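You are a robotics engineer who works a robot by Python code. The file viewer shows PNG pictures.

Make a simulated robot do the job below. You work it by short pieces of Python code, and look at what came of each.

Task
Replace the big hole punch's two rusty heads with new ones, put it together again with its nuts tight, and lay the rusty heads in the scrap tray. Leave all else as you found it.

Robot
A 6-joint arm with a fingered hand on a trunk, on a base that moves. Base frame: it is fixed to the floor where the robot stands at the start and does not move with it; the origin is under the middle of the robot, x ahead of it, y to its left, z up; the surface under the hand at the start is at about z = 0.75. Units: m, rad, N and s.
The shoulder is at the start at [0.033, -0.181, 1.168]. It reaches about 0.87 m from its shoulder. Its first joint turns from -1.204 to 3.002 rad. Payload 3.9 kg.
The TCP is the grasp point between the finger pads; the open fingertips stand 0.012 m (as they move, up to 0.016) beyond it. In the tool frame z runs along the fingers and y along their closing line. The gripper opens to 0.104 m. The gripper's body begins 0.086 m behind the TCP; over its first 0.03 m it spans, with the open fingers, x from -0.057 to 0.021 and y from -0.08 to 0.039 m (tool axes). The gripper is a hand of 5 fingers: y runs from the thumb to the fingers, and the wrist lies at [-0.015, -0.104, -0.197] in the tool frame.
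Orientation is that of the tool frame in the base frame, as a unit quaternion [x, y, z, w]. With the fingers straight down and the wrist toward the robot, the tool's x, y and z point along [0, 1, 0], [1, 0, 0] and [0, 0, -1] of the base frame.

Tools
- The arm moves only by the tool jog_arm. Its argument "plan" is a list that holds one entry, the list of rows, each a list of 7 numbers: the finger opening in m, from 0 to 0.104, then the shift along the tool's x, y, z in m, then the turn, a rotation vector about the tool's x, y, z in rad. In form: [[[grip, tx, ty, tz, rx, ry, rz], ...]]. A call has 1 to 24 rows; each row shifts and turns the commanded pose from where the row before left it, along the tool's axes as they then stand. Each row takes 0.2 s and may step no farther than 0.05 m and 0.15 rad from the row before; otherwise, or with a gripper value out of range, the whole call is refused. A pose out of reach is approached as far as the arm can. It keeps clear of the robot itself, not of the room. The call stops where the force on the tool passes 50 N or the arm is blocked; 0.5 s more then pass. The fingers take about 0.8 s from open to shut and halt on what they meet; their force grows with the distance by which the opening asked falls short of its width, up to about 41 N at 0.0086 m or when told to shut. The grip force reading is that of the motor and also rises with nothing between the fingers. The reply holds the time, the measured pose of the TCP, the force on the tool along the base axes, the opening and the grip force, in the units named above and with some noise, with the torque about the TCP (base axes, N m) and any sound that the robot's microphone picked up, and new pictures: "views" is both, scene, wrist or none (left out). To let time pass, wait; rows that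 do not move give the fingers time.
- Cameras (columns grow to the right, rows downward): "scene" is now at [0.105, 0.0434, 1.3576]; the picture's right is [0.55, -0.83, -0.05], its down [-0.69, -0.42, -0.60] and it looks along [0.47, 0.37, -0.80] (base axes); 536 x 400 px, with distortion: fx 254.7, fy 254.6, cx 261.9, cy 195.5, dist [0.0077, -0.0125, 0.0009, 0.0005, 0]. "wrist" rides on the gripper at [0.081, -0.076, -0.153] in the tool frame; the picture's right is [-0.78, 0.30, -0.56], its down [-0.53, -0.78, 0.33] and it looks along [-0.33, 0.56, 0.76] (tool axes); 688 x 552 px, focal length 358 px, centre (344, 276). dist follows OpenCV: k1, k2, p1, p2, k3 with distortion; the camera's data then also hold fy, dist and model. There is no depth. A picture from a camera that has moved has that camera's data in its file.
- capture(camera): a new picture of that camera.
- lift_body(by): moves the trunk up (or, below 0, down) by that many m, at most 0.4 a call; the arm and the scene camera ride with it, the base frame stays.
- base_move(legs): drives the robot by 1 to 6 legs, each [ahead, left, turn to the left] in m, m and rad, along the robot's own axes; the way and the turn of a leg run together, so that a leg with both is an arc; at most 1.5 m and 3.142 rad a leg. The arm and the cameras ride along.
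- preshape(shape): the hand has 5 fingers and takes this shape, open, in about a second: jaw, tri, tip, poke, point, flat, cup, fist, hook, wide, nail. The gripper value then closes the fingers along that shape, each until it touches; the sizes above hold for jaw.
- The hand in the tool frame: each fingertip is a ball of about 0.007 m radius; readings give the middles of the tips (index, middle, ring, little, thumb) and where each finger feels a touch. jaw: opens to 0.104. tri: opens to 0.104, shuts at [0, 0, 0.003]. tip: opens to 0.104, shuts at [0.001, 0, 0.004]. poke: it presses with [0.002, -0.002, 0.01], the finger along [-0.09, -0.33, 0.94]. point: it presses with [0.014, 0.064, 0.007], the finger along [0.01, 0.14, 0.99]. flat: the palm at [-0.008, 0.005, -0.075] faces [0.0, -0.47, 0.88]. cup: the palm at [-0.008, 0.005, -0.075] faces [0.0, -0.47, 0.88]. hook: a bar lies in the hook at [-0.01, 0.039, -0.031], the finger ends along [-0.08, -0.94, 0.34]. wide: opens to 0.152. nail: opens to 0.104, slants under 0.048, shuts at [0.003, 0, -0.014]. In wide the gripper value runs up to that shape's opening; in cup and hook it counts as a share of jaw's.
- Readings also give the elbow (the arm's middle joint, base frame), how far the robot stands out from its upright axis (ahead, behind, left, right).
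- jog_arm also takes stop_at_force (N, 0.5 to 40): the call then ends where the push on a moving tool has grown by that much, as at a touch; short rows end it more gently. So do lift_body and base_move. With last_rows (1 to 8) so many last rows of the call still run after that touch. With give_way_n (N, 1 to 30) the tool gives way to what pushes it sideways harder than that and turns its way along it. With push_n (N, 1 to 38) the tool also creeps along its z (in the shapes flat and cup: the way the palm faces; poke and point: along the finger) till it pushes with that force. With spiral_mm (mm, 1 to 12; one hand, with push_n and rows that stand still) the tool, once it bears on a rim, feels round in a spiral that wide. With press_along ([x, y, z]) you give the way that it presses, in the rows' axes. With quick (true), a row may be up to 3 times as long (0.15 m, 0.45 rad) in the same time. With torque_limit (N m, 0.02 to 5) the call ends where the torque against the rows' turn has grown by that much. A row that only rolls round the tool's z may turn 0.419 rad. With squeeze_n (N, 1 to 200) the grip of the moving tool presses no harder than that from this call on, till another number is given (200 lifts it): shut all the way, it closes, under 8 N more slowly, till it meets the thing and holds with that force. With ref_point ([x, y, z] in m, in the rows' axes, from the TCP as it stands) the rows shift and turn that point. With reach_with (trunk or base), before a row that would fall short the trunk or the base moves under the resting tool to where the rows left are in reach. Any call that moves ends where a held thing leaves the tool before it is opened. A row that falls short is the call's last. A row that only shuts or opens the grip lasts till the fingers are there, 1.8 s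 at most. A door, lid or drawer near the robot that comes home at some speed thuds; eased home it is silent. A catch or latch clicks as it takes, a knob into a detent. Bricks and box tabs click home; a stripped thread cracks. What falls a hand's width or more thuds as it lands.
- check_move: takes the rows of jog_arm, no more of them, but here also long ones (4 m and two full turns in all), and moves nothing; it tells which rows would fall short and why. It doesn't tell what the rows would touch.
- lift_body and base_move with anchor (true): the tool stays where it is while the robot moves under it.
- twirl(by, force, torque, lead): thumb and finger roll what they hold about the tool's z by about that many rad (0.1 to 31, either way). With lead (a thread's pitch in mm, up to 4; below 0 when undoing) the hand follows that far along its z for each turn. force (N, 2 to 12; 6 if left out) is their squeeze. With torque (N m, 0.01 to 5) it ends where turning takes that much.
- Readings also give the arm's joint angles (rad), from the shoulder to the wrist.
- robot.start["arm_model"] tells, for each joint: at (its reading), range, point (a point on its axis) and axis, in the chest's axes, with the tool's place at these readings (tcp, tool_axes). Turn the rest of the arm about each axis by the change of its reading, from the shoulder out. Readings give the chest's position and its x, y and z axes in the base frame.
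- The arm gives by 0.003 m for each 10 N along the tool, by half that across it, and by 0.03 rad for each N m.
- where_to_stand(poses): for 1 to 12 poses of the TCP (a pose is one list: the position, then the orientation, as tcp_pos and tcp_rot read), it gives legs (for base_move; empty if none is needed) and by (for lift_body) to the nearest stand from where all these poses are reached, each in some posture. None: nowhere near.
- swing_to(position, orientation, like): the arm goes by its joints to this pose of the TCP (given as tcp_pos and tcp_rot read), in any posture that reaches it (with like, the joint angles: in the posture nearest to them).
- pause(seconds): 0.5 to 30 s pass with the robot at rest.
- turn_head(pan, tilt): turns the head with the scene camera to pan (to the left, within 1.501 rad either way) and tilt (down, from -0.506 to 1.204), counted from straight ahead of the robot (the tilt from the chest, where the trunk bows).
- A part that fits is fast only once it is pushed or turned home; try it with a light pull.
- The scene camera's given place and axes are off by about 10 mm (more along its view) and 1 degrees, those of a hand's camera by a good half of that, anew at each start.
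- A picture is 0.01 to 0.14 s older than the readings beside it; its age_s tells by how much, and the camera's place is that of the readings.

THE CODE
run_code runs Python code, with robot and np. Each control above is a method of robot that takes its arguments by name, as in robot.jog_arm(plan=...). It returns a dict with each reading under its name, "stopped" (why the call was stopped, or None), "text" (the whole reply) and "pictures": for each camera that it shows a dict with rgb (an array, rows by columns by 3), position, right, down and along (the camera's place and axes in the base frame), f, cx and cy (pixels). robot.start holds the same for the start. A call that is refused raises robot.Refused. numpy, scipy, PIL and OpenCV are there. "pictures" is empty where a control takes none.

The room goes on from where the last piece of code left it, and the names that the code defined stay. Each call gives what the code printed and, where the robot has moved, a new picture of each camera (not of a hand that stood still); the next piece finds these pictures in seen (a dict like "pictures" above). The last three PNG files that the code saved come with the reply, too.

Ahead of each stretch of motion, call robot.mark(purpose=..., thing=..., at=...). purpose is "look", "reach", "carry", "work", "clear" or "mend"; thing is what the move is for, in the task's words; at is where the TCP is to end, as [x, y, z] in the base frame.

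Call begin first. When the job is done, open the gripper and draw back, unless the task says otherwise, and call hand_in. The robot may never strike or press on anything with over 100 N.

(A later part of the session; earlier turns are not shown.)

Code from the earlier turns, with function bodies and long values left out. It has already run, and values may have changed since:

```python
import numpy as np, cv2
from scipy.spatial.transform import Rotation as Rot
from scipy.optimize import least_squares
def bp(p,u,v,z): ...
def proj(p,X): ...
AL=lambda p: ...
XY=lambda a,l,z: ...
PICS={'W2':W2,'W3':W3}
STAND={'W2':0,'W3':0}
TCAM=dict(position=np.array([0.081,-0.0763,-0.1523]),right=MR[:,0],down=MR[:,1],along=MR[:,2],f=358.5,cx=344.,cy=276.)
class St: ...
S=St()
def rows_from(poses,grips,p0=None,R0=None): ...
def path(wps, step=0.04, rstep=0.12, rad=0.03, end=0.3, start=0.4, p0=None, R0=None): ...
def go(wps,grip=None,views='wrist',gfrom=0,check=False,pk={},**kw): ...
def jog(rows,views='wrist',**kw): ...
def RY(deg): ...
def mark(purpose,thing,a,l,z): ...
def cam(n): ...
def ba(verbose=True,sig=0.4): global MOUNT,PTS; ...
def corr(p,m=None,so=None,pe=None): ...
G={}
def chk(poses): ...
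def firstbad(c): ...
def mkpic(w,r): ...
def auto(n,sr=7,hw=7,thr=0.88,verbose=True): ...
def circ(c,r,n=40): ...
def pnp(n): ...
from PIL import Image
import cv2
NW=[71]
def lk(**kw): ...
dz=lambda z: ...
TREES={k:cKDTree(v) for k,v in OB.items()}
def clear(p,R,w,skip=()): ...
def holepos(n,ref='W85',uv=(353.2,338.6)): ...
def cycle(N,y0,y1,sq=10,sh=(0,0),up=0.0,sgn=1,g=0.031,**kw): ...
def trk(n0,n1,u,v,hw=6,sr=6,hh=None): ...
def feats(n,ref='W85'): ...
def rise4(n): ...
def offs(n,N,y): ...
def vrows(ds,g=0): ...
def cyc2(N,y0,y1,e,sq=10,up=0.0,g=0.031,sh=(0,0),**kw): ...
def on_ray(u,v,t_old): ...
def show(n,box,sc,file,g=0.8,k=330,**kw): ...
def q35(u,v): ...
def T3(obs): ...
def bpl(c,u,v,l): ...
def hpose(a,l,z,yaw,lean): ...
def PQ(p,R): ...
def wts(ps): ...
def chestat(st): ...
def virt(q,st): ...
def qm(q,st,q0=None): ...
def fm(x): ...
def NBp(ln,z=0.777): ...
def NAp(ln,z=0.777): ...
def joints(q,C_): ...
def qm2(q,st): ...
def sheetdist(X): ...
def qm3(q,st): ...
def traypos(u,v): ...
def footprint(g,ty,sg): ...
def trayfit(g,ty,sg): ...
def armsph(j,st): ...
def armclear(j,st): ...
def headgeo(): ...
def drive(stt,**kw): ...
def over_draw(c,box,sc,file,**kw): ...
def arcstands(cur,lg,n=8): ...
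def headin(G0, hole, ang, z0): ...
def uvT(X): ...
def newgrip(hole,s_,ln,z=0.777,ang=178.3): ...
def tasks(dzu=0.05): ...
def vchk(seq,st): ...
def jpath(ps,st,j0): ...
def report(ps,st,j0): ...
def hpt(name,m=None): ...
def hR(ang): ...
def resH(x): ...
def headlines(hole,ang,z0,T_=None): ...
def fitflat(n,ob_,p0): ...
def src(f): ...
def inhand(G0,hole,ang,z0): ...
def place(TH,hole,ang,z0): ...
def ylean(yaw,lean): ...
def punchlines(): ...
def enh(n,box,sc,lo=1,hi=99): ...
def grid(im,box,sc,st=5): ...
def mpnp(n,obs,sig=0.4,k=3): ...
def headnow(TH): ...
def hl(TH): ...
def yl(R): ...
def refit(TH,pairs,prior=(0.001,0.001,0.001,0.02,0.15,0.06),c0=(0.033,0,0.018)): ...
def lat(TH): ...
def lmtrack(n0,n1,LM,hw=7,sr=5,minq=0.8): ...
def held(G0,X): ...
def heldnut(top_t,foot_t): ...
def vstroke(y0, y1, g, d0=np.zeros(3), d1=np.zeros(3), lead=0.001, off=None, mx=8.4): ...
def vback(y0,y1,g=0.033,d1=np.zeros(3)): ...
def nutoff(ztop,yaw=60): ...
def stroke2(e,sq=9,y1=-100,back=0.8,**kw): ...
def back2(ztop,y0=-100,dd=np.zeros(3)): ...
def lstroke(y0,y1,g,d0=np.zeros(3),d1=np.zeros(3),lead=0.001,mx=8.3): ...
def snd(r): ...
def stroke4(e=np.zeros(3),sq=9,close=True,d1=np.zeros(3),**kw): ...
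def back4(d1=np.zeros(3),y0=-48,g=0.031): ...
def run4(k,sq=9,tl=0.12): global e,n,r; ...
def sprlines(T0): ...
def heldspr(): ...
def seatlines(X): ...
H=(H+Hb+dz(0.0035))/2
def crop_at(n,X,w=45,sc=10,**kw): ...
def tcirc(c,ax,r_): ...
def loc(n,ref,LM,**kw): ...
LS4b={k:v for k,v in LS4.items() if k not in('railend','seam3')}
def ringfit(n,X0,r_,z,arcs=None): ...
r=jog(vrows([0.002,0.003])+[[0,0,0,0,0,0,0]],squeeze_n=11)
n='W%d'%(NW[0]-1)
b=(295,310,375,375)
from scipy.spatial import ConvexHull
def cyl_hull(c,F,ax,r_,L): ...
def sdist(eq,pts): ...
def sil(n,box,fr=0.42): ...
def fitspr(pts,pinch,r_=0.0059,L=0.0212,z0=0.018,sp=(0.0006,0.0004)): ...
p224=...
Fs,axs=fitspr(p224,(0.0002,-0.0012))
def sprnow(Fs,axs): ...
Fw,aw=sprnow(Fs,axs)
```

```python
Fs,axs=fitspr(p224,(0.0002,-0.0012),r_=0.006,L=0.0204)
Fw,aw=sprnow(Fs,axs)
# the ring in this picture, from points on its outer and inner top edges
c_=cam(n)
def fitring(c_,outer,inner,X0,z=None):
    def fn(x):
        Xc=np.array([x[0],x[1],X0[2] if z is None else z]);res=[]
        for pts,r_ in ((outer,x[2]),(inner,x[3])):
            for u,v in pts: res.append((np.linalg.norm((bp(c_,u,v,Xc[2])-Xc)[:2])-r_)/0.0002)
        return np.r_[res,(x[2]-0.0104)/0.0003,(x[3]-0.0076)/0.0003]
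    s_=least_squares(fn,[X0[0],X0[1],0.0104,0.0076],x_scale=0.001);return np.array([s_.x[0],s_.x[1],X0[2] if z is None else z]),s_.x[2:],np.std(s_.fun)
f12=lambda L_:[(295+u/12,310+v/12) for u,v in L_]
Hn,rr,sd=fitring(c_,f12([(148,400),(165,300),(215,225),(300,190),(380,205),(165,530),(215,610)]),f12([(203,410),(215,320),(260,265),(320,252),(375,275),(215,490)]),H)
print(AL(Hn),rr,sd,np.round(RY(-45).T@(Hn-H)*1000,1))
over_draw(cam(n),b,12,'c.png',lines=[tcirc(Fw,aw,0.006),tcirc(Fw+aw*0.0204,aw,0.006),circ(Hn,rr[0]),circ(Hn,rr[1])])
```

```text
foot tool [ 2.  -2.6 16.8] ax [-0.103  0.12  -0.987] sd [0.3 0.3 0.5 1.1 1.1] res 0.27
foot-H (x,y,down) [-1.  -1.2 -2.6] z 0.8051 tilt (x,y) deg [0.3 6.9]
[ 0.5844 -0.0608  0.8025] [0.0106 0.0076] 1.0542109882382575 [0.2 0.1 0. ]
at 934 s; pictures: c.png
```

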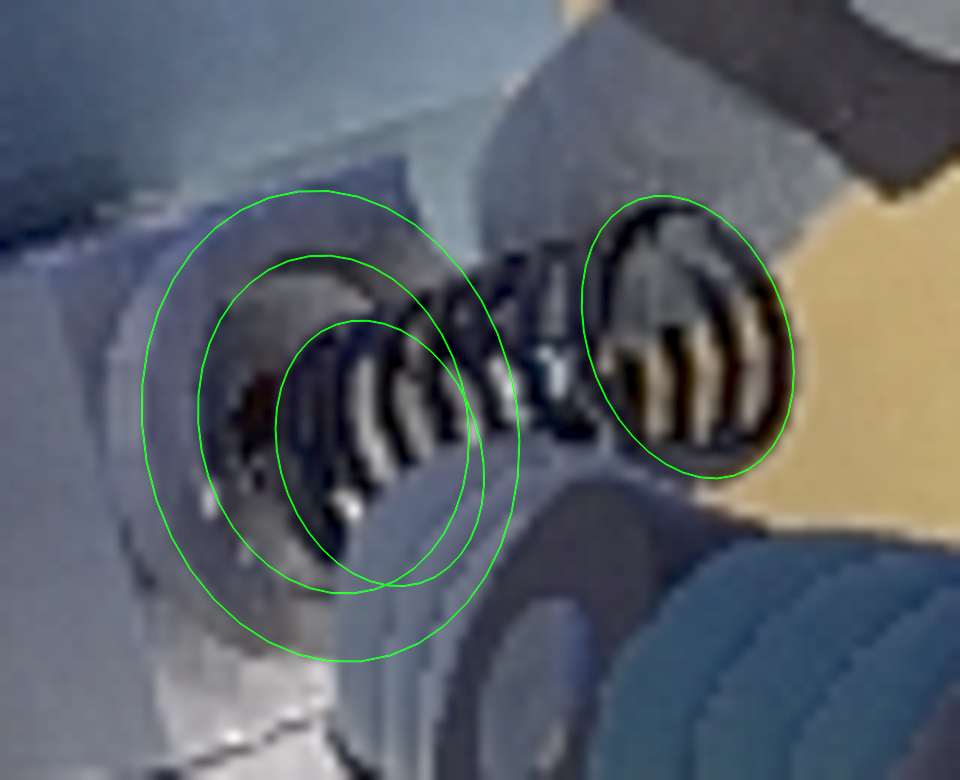

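```python
def upright(R,ax_t,frac=1.0):
    aw=R@ax_t;k=np.cross(aw,[0,0,1]);ang=np.arcsin(np.linalg.norm(k));return Rot.from_rotvec(k/np.linalg.norm(k)*ang*frac).as_matrix()@R
Rn=upright(S.R,axs,0.85);pn=Hn+dz(0.0015)-Rn@Fs
print(list(TREES),AL(pn-S.p),clear(pn-dz(0.0045),Rn,0.006,skip=('blk4',)),clear(pn-dz(0.0045),Rn,0.02,skip=('blk4',)))
r=go([(pn,Rn)],grip=0,pk=dict(step=0.003,rstep=0.04,start=0.6,end=0.4),stop_at_force=2)
_=lk();n='W%d'%(NW[0]-1);loc(n,'W218',LS4b)
Fw,aw=sprnow(Fs,axs)
over_draw(cam(n),b,12,'c.png',lines=[tcirc(Fw,aw,0.006),tcirc(Fw+aw*0.0204,aw,0.006),circ(Hn,rr[0]),circ(Hn,rr[1])])
Image.fromarray(grid(enh(n,b,12,0.5,75),b,12)).save('b.png')
```

```text
['postR', 'postL', 'nut1', 'pin1', 'blk1', 'nut3', 'pin3', 'blk3', 'blk4'] [ 0.0004  0.0012 -0.0009] (np.float64(16.9), 'postR', 'L') (np.float64(16.9), 'postR', 'L')
t 935.6 stop None | al [ 0.5855 -0.0619  0.8211] d [ 0.7  1.4 -0.4] yaw -44.8 tilt [-0.003 -0.149] F [ 0.4  0.6 -0.5] T [ 0.04 -0.01 -0.01] w 0.0029 gf 11.1 q [0.375, 0.698, 0.0, 1.14, 0.033, -1.093, 0.846]
   > touch: [[-0.0011, 0.0045, 0.0041], -, -, -, [0.0016, -0.007, 0.0039]]
  look W225 1 pts; perr [0. 0. 0.] [0. 0. 0.] hand [ 0.5859 -0.0613  0.8211] tilt [-0.0018 -0.1484] yaw -44.91
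['hole', 't80', 'ledge', 'post'] res [[-0.1, 0.0], [0.1, -0.0], [-0.3, -0.4], [0.2, 0.2]] hand [ 0.5855 -0.0611  0.822 ] yaw -44.90 tilt [-0.0013 -0.1486]
foot-H (x,y,down) [ 1.   0.3 -2.5] z 0.805 tilt (x,y) deg [0.2 0.9]
at 936 s; pictures: scene, wrist, c.png, b.png
```

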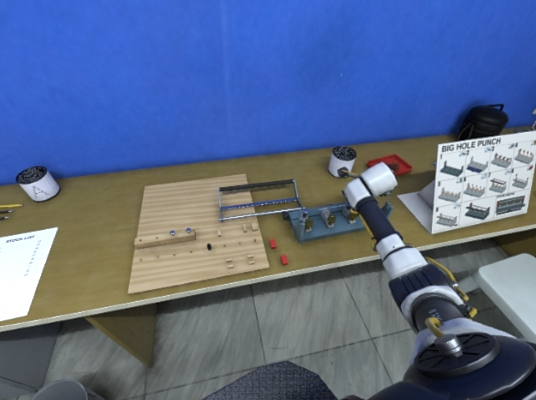

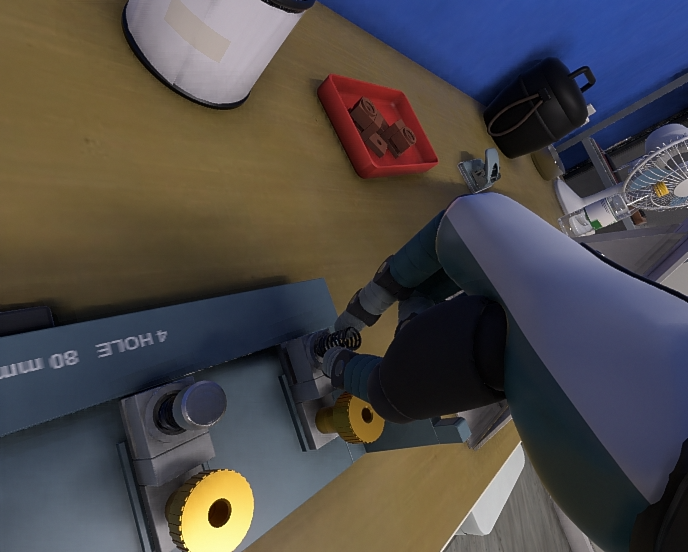

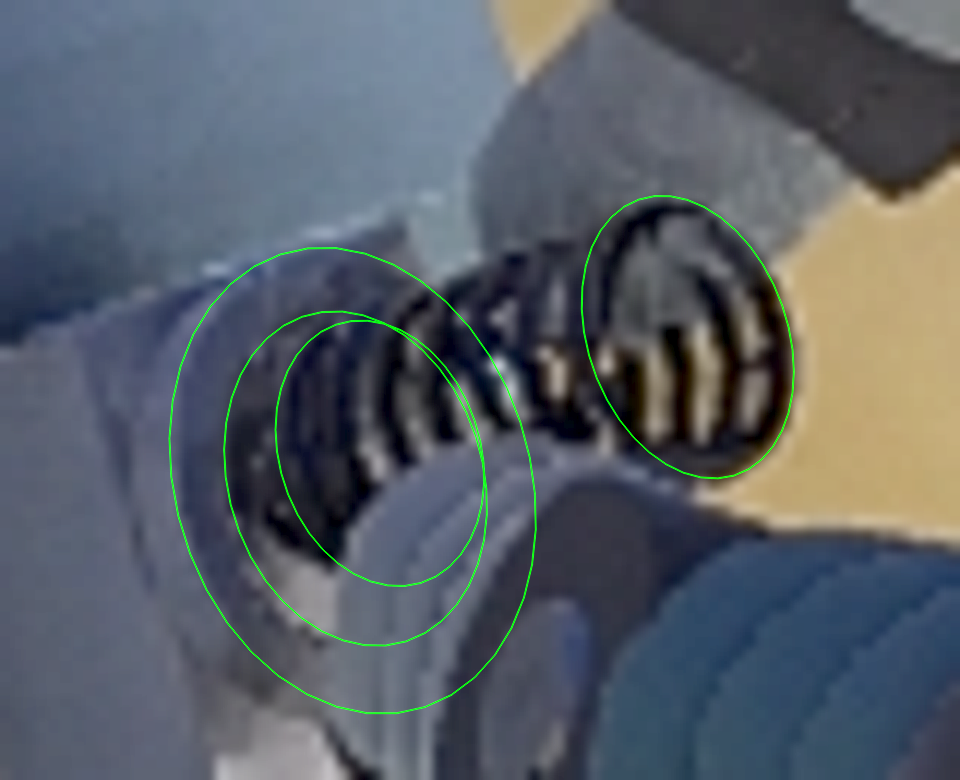

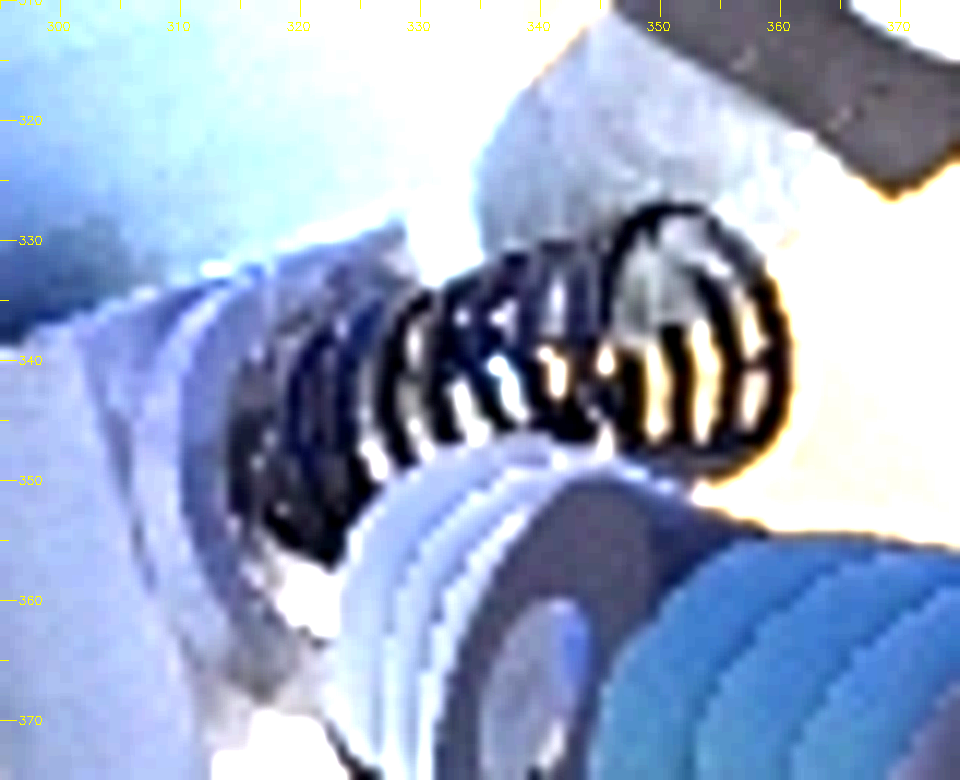

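```python
Rn=S.R.copy();d=RY(-45)@np.array([-0.00065,-0.0001,0])
ps=[(S.p+d*t+dz(-k),Rn) for t,k in ((0.7,0.001),(1,0.0025),(1,0.004),(1,0.0052),(1,0.0062),(1,0.0070),(1,0.0078))]
r=jog(rows_from(ps,[0]*len(ps)),stop_at_force=2.5)
_=lk();n='W%d'%(NW[0]-1);loc(n,'W225',LS4b)
Fw,aw=sprnow(Fs,axs)
over_draw(cam(n),b,12,'c.png',lines=[tcirc(Fw,aw,0.006),tcirc(Fw+aw*0.0204,aw,0.006),circ(Hn,rr[0]),circ(Hn,rr[1])])
Image.fromarray(grid(enh(n,b,12,0.5,75),b,12)).save('b.png')
```

```text
t 937.5 stop stopped in row 7: the force on the tool changed by as much as was asked; the commanded pose now lies on the row's line, as far along as the tool got | al [ 0.5851 -0.0634  0.8173] d [-0.9  0.1 -0.8] yaw -45.0 tilt [-0.003 -0.148] F [-0.5  0.2  0.8] T [0.02 0.03 0.  ] w 0.0029 gf 11.0 q [0.377, 0.695, 0.0, 1.124, 0.03, -1.079, 0.848]
   > touch: [[-0.0007, 0.0044, 0.0044], -, -, -, [0.0017, -0.0067, 0.0043]]
   > stopped in row 7: the force on the tool changed by as much as was asked; the commanded pose now lies on the row's line, as far along as the tool got
  look W226 1 pts; perr [0. 0. 0.] [0. 0. 0.] hand [ 0.5848 -0.063   0.8168] tilt [-0.0017 -0.147 ] yaw -44.94
['nut3', 'pin3', 'hole', 't80', 'ledge', 'post', 'clip'] res [[0.1, -0.1], [-0.2, -0.3], [-0.1, 0.1], [-0.0, 0.0], [-0.3, -0.1], [0.8, 0.3], [0.0, 0.3]] hand [ 0.585  -0.0618  0.8174] yaw -44.90 tilt [-0.006  -0.1476]
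foot-H (x,y,down) [0.1 0.3 2.2] z 0.8003 tilt (x,y) deg [0.3 1.1]
at 937 s; pictures: scene, wrist, c.png, b.png
```

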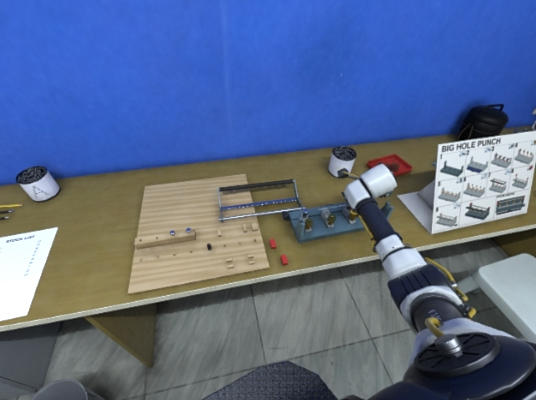

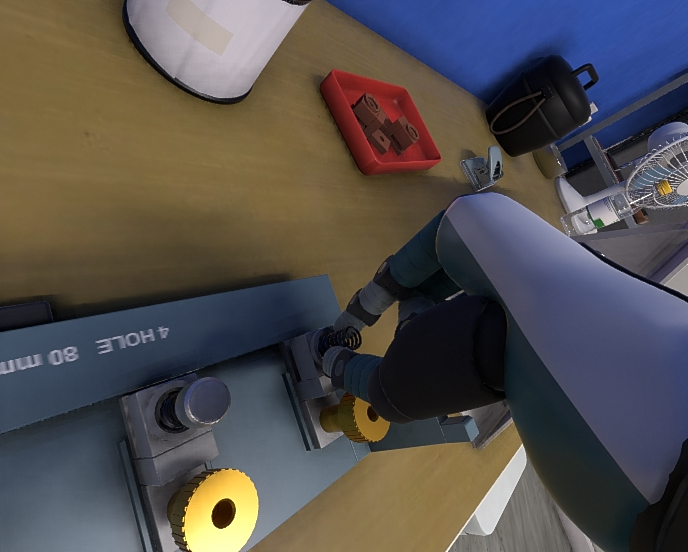

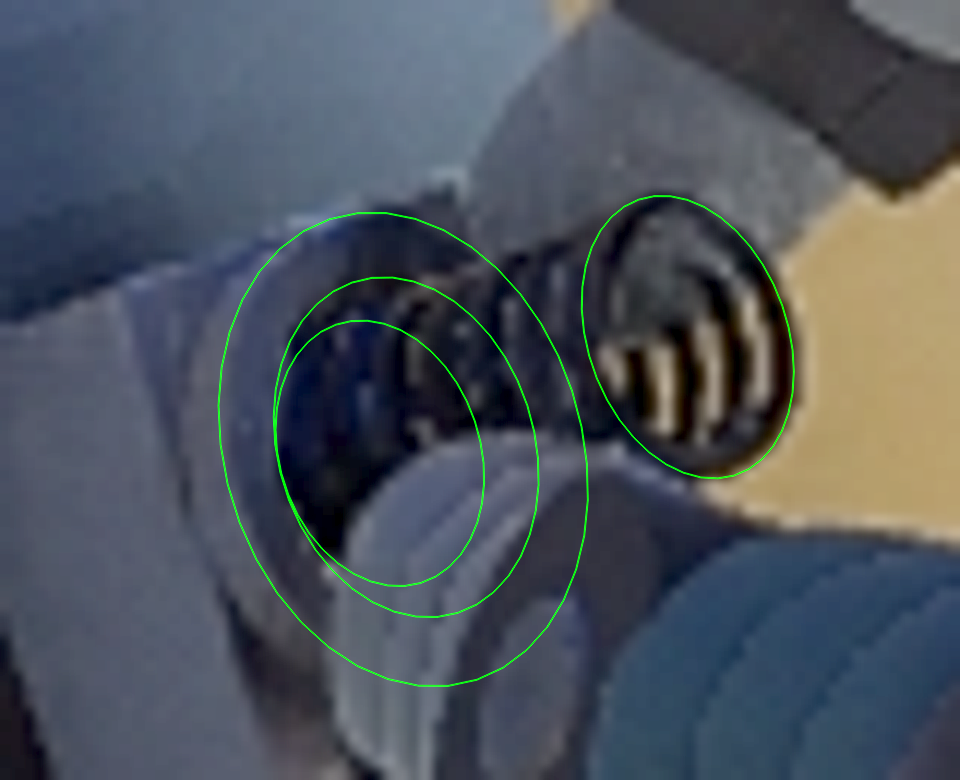

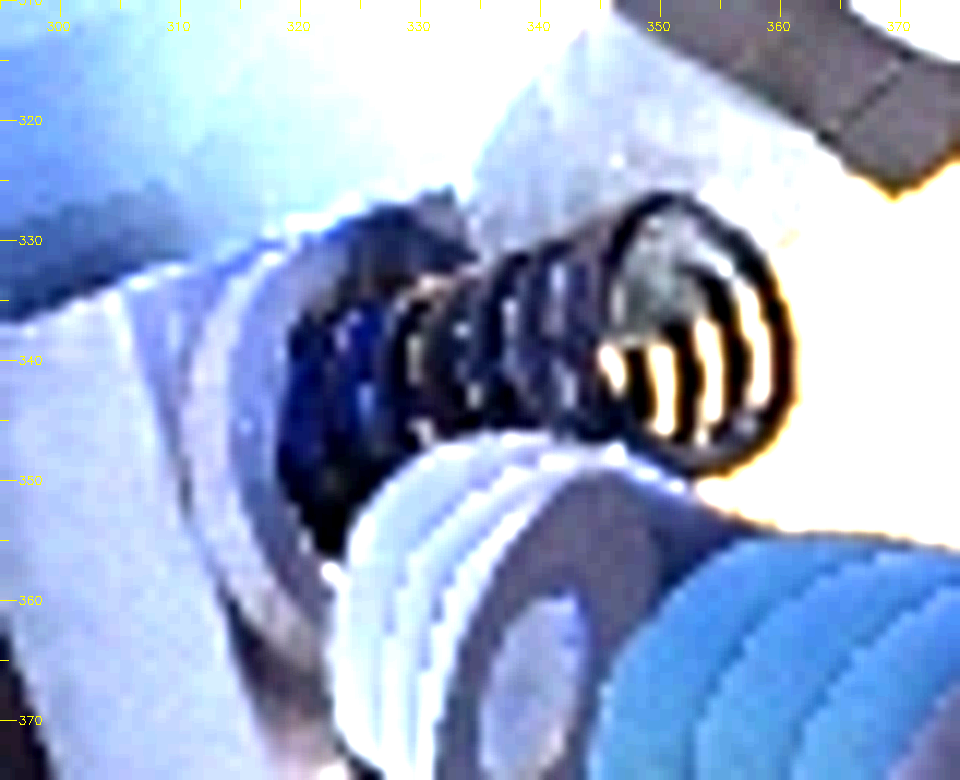

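```python
r=jog([[0.020,0,0,0,0,0,0]])
_=lk();n='W%d'%(NW[0]-1);loc(n,'W225',LS4b)
def sprl(X): return [circ(X*[1,1,0]+dz(0.8003),0.006),circ(X*[1,1,0]+dz(0.8207),0.006)]
over_draw(cam(n),b,12,'c.png',lines=sprl(Hn)+[circ(Hn,rr[0])])
```

```text
t 938.8 stop None | al [ 0.5849 -0.0624  0.817 ] d [-1.9  0.3 -1. ] yaw -44.8 tilt [-0.002 -0.148] F [ 0.5  0.4 -0.3] T [ 0.02 -0.01 -0.01] w 0.0207 gf 0.0 q [0.372, 0.695, 0.0, 1.131, 0.03, -1.08, 0.85]
   > mean force: [0.03, 0.13, 0.16]
  look W227 1 pts; perr [0. 0. 0.] [0. 0. 0.] hand [ 0.5845 -0.0623  0.8164] tilt [-0.0013 -0.1476] yaw -44.90
['nut3', 'pin3', 'hole', 't80', 'ledge', 'clip'] res [[-0.0, 0.3], [0.1, -2.3], [-0.0, 0.0], [-0.1, -0.0], [-0.0, 0.1], [0.1, 0.2]] hand [ 0.5843 -0.0614  0.8166] yaw -44.92 tilt [-0.0035 -0.1464]
at 939 s; pictures: scene, wrist, c.png
```

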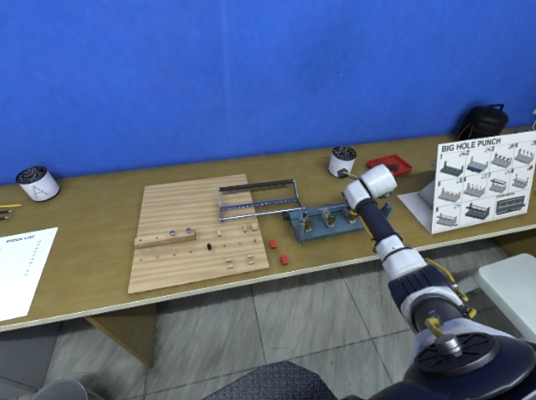

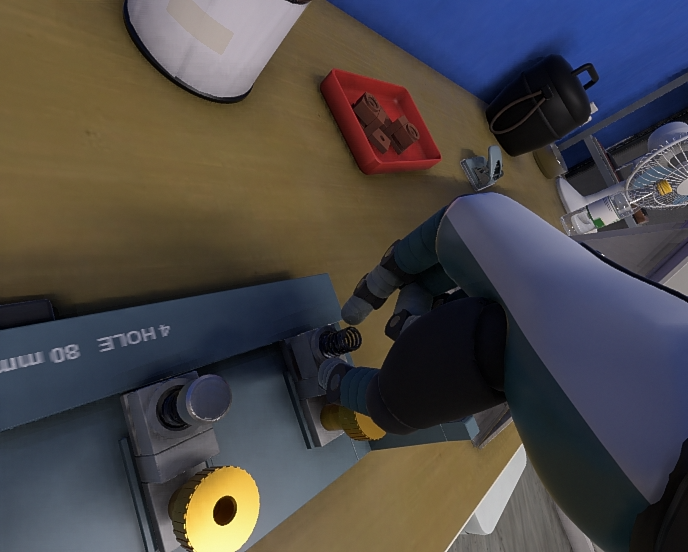

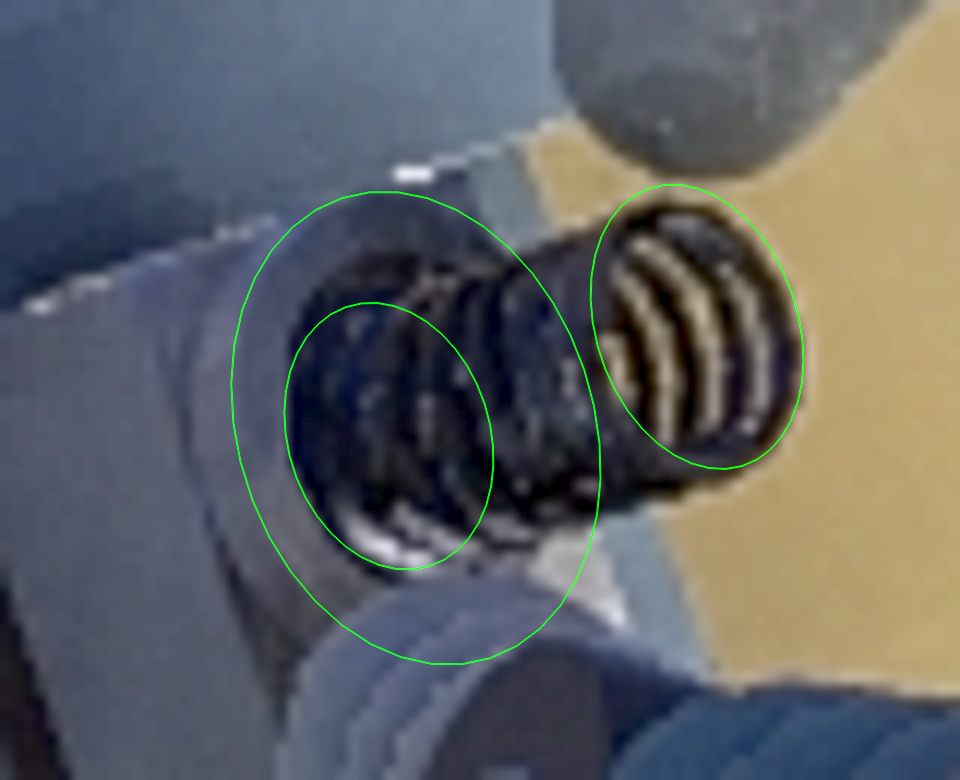

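```python
mark('clear','spring of head 4',0.588,-0.058,0.86)
AXN=np.array([0,0.087,-0.9962]);PV=np.array([0.0005,-0.0010,0.0038])
def sgrip(X,yaw,zp):
    R=upright(RY(yaw),AXN);return (np.array(X)*[1,1,0]+dz(zp)-R@PV,R)
SP5=XY(0.5563,0.5007,0.7789)
tgs=sgrip(SP5,50,0.7725);hv=(tgs[0]+dz(0.026),tgs[1]);print(AL(tgs[0]))
Rn=S.R.copy()
ws=[(S.p+dz(0.045),Rn),(XY(0.595,0.02,0.882),ylean(-32,4)),(XY(0.59,0.24,0.882),ylean(5,0)),(hv[0]+XY(0.008,-0.045,0.052),upright(RY(44),AXN)),hv]
pk_=dict(step=0.042,rstep=0.14,rad=0.03,start=0.3,end=0.3)
ps=path(ws,**pk_);c=chk(ps);print(len(ps),c['text'][:60]);assert firstbad(c) is None
cl=[clear(p,R,0.022,skip=('blk4',))[0] for p,R in ps];print(np.array(cl));assert min(cl)>6
for p,R in ps[:4]: print(AL(p))
mark('reach','spring of head 2',*AL(tgs[0]))
r=go(ws,grip=0.023,gfrom=4,pk=pk_)
_=lk();n='W%d'%(NW[0]-1)
def sprb(X): return [circ(X*[1,1,0]+dz(0.7585),0.006),circ(X*[1,1,0]+dz(0.7789),0.006)]
u=proj(cam(n),SP5)[0];b=(int(u[0])-50,int(u[1])-35,int(u[0])+40,int(u[1])+45);print(b)
over_draw(cam(n),b,10,'c.png',lines=sprb(SP5))
```

```text
[0.5571 0.5009 0.7764]
18 every row is in reach
fingertips at the last pose, as now be
[ 26.   40.6  40.   37.6  47.6  70.5  55.   41.5  33.6  43.1  70.7 104.9 134.6 169.5 195.8 217.7 229.7 235.7]
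[ 0.5843 -0.0614  0.829 ]
[ 0.5847 -0.0583  0.8531]
[ 0.5884 -0.0302  0.8694]
[0.5932 0.0096 0.8786]
t 942.9 stop None | al [0.5561 0.5011 0.8016] d [ 1.2 -0.7 -0.1] yaw 49.8 tilt [0.052 0.065] F [ 0.3  0.1 -0.2] T [-0.04 -0.01  0.  ] w 0.0219 gf 0.0 q [0.417, -0.154, 0.0, 1.557, 0.278, -1.34, -0.628]
  look W228 4 pts; perr [ 0.1 -0.   0. ] [ 0. -0. -0.] hand [0.5566 0.5008 0.8015] tilt [0.0524 0.0635] yaw 49.78
(274, 315, 364, 395)
at 943 s; pictures: scene, wrist, c.png
```

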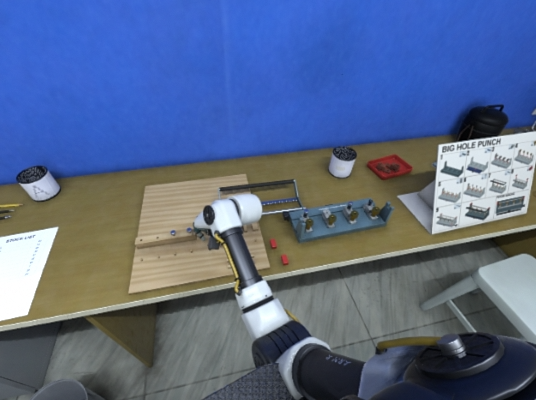

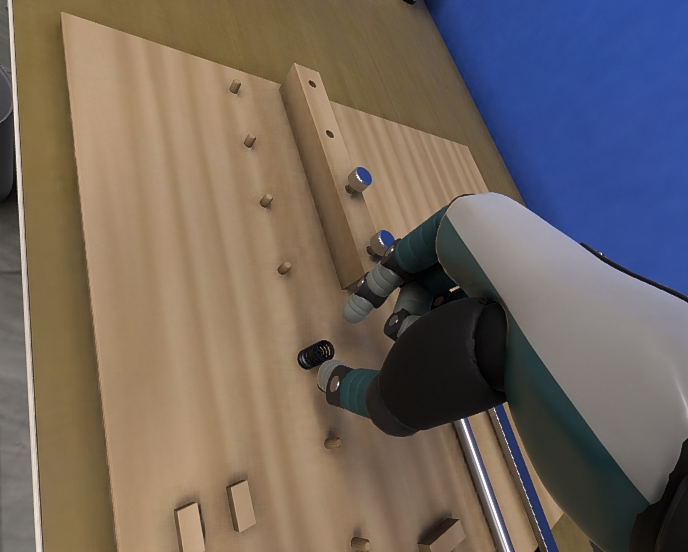

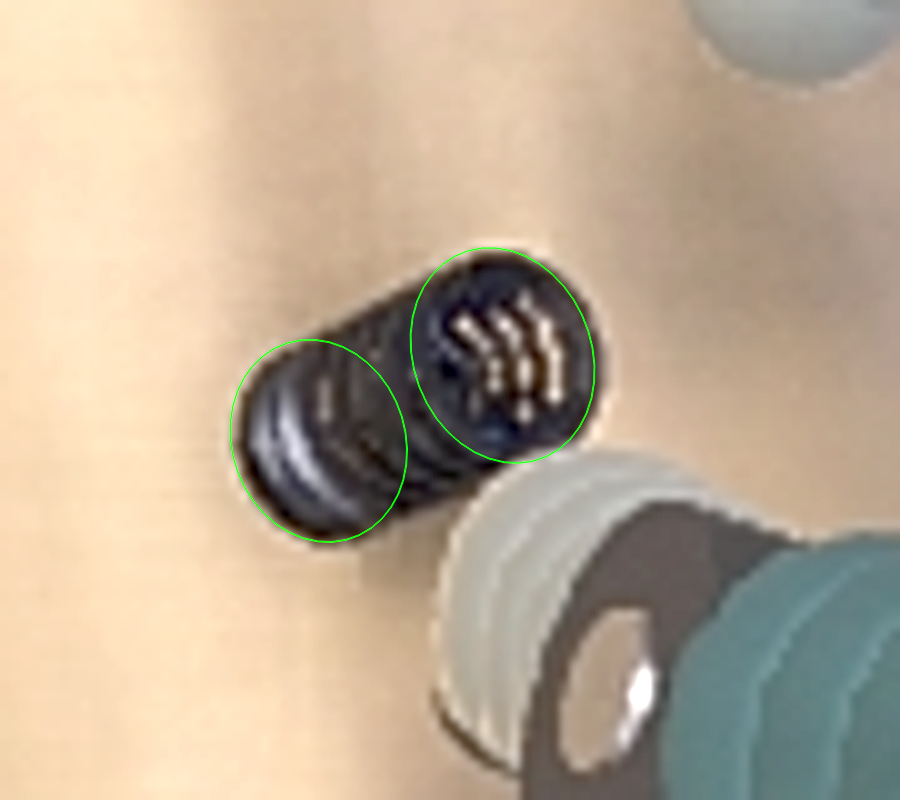

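```python
SP5=bp(cam(n),b[0]+507/10,b[1]+357/10,0.7789);print(AL(SP5))
tgs=sgrip(SP5,50,0.7725)
r=go([tgs],grip=0.023,pk=dict(step=0.012),stop_at_force=2.5)
_=lk();n='W%d'%(NW[0]-1)
pts=sil(n,(312,322,366,358));c_=cam(n)
s_=least_squares(lambda x:sdist(cyl_hull(c_,np.array([x[0],x[1],0.7585]),np.array([0,0,1.]),0.006,0.0204),pts),SP5[:2],x_scale=0.001,loss='soft_l1',f_scale=0.3)
SP5=np.r_[s_.x,0.7789];print(AL(SP5),np.std(s_.fun),'axis at the pinch, tool',np.round(S.R.T@(SP5*[1,1,0]+dz((S.p+S.R@PV)[2])-S.p)*1000,1),'z',(S.p+S.R@PV)[2])
over_draw(cam(n),(300,295,390,385),10,'c.png',lines=sprb(SP5))
```

```text
[0.5565 0.5005 0.7789]
t 944.4 stop None | al [0.5574 0.5009 0.7762] d [ 0.6 -0.   1. ] yaw 49.8 tilt [0.06  0.071] F [ 0.2  0.1 -0.1] T [-0.01 -0.01  0.01] w 0.0219 gf 0.0 q [0.401, -0.143, 0.0, 1.496, 0.3, -1.258, -0.656]
  look W229 4 pts; perr [ 0.   0.  -0.3] [-0.3  0.1 -0.3] hand [0.5576 0.5006 0.7764] tilt [0.0607 0.07  ] yaw 49.81
[0.5575 0.5008 0.7789] 1.7117224203907935 axis at the pinch, tool [ 0.2 -0.4  3.9] z 0.7724983152402148
at 944 s; pictures: scene, wrist, c.png
```

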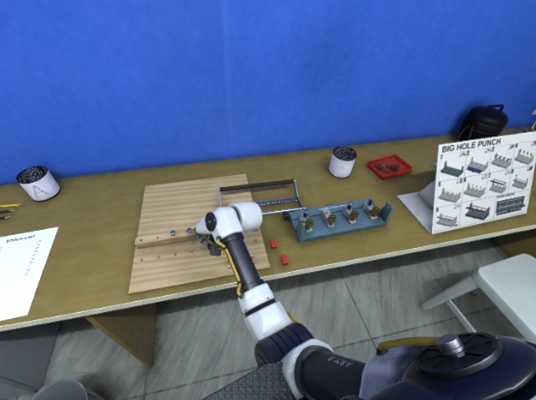

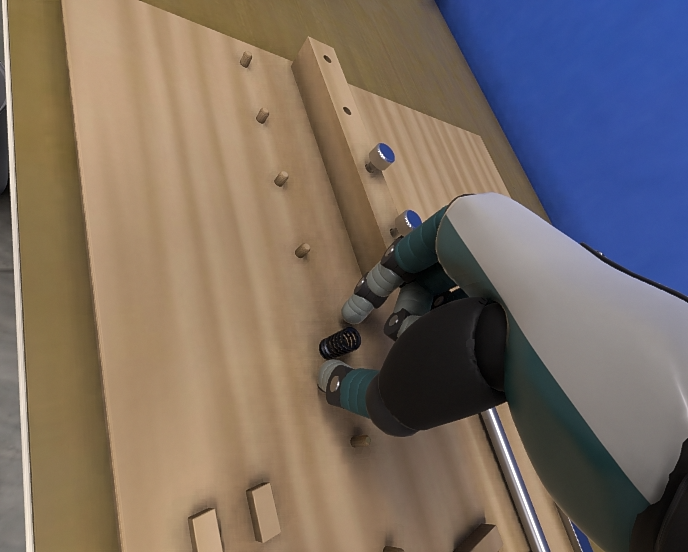

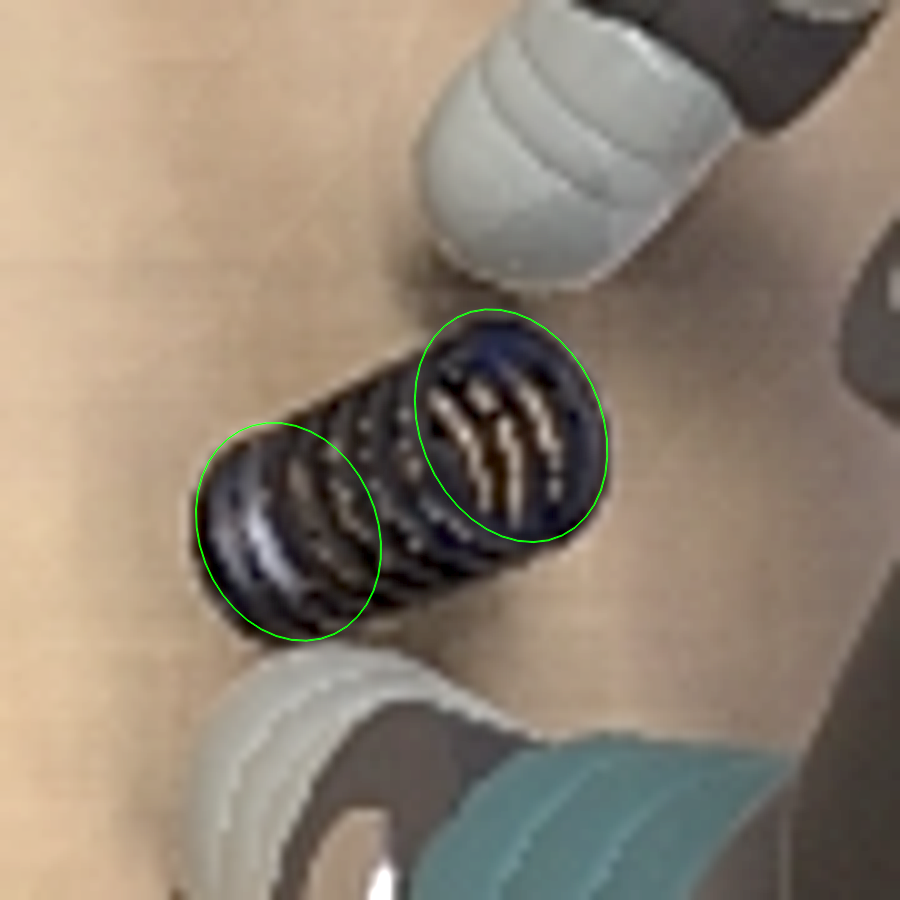

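```python
r=jog([[0,0,0,0,0,0,0]],squeeze_n=11)
_=lk();n0='W%d'%(NW[0]-1);print(r['fingertips'][0],r['fingertips'][4])
G['spr2_pick']=(S.p.copy(),S.R.copy())
b=(305,315,375,370)
over_draw(cam(n0),b,13,'a.png',lines=sprb(SP5))
mark('carry','spring of head 2',0.5835,0.099,0.817)
r=jog(vrows([0.003,0.008,0.012,0.008]))
_=lk();n='W%d'%(NW[0]-1);print(r['fingertips'][0],r['fingertips'][4])
Image.fromarray(grid(enh(n,b,13,0.5,90),b,13)).save('b.png')
```

```text
t 945.7 stop None | al [0.5575 0.5008 0.7761] d [ 1.  -0.2  1.6] yaw 49.8 tilt [0.06  0.071] F [ 1.8 -1.9  1.3] T [ 0.02  0.01 -0.03] w 0.0051 gf 10.9 q [0.401, -0.143, 0.0, 1.496, 0.3, -1.258, -0.656]
   > mean force: [0.22, 0.2, 0.69]
   > touch: [[0.0028, 0.005, 0.0038], -, -, -, [0.0021, -0.0044, 0.004]]
  look W230 4 pts; perr [ 0.1  0.  -0.2] [-0.1  0.  -0.2] hand [0.558  0.5004 0.7768] tilt [0.0615 0.0699] yaw 49.81
[0.0027, 0.0096, 0.0038] [0.0004, -0.0097, 0.0034]
t 946.9 stop stopped in row 4: the held thing left the tool; the commanded pose is now the measured one | al [0.5581 0.502  0.7936] d [ 0.2 -0.1 -0.5] yaw 50.3 tilt [0.06  0.072] F [-0.1  0.8 -0.4] T [ 0.    0.   -0.01] w 0.0 gf 10.9 q [0.414, -0.147, 0.0, 1.534, 0.297, -1.309, -0.646]
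   > stopped in row 4: the held thing left the tool; the commanded pose is now the measured one
  look W231 4 pts; perr [ 0.1 -0.1  0.1] [ 0.1  0.  -0.2] hand [0.5585 0.502  0.7936] tilt [0.0593 0.0715] yaw 50.31
[0.0047, 0.0034, 0.0042] [-0.0004, -0.0043, 0.0023]
at 947 s; pictures: scene, wrist, a.png, b.png
```

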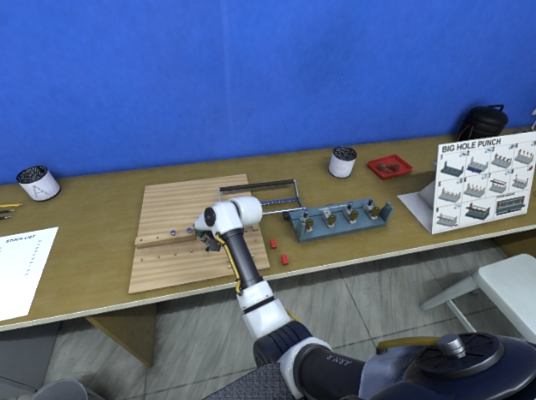

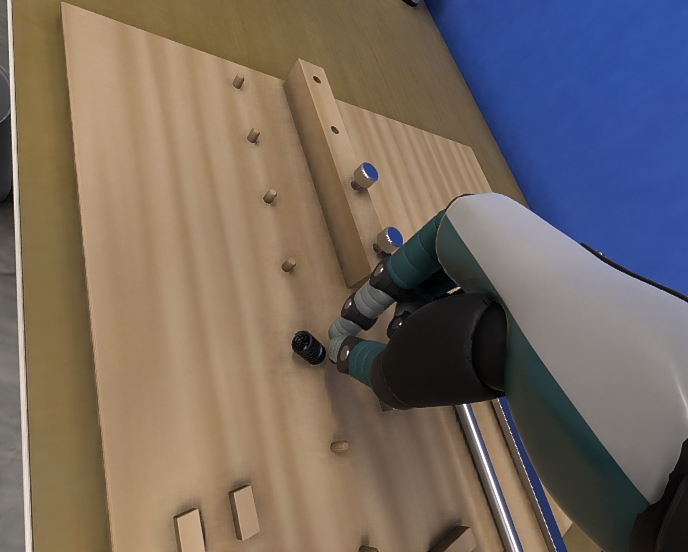

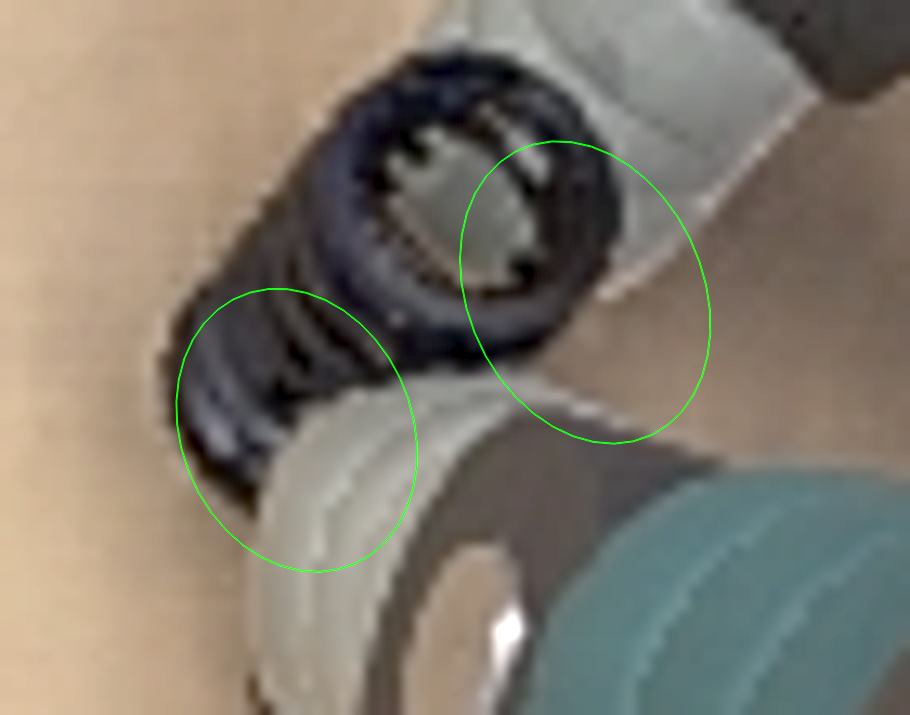

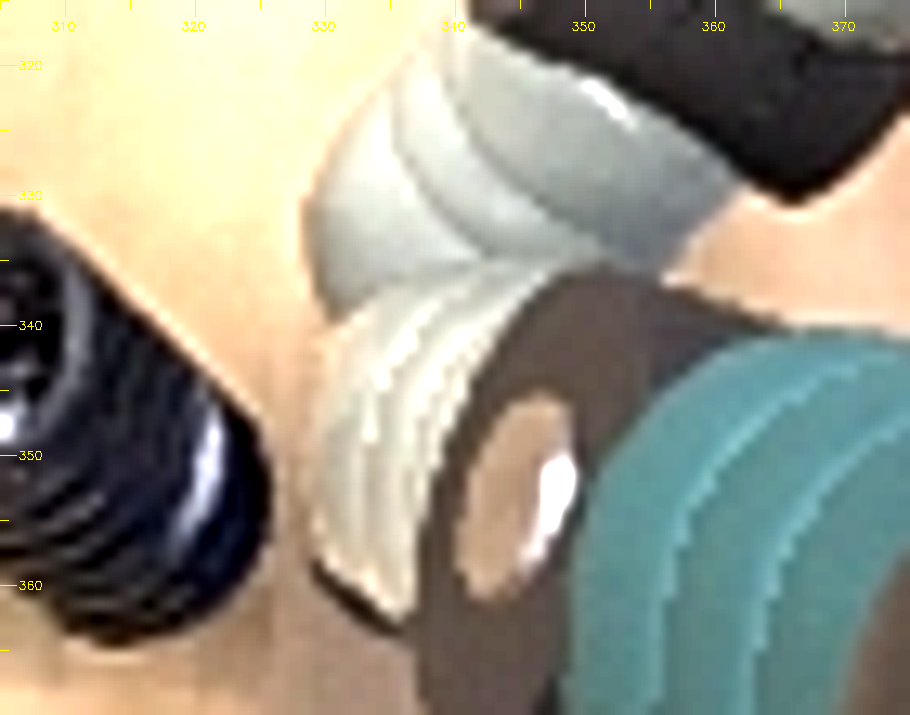

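```python
def snap():
    pic=robot.capture(camera='wrist')['pictures']['wrist'];n='W%d'%NW[0];NW[0]+=1
    PICS[n]=mkpic(pic,S.r);STAND[n]=S.st;auto(n,verbose=False);pnp(n);return n
n=snap();print(n)
b=(275,312,345,382)
PG5=XY(0.5548,0.5023,0.7585)
A_=grid(enh('W231',b,11,0.5,90),b,11);B_=grid(enh(n,b,11,0.5,90),b,11)
Image.fromarray(np.hstack([A_,B_])).save('a.png')
over_draw(cam(n),b,12,'c.png',lines=[circ(PG5,0.0027),circ(PG5+dz(0.009),0.0027)])
print({k:AL(PTS[k]) for k in PTS if k.startswith('peg')})
show(n,(225,60,320,285),4,'b.png',lines=[circ(PTS[k],0.0027) for k in ['peg1','peg2','peg3','peg4']])
```

```text
W232
{'peg8': array([0.5518, 0.3553, 0.7689]), 'peg7': array([0.5531, 0.4043, 0.7689]), 'peg6': array([0.5544, 0.4536, 0.7689]), 'peg1': array([0.5611, 0.7035, 0.7692]), 'peg2': array([0.56  , 0.6556, 0.7682]), 'peg3': array([0.5585, 0.6069, 0.7689]), 'peg4': array([0.5569, 0.5582, 0.7691]), 'peg5': array([0.555 , 0.5021, 0.769 ])}
at 947 s; pictures: a.png, c.png, b.png
```

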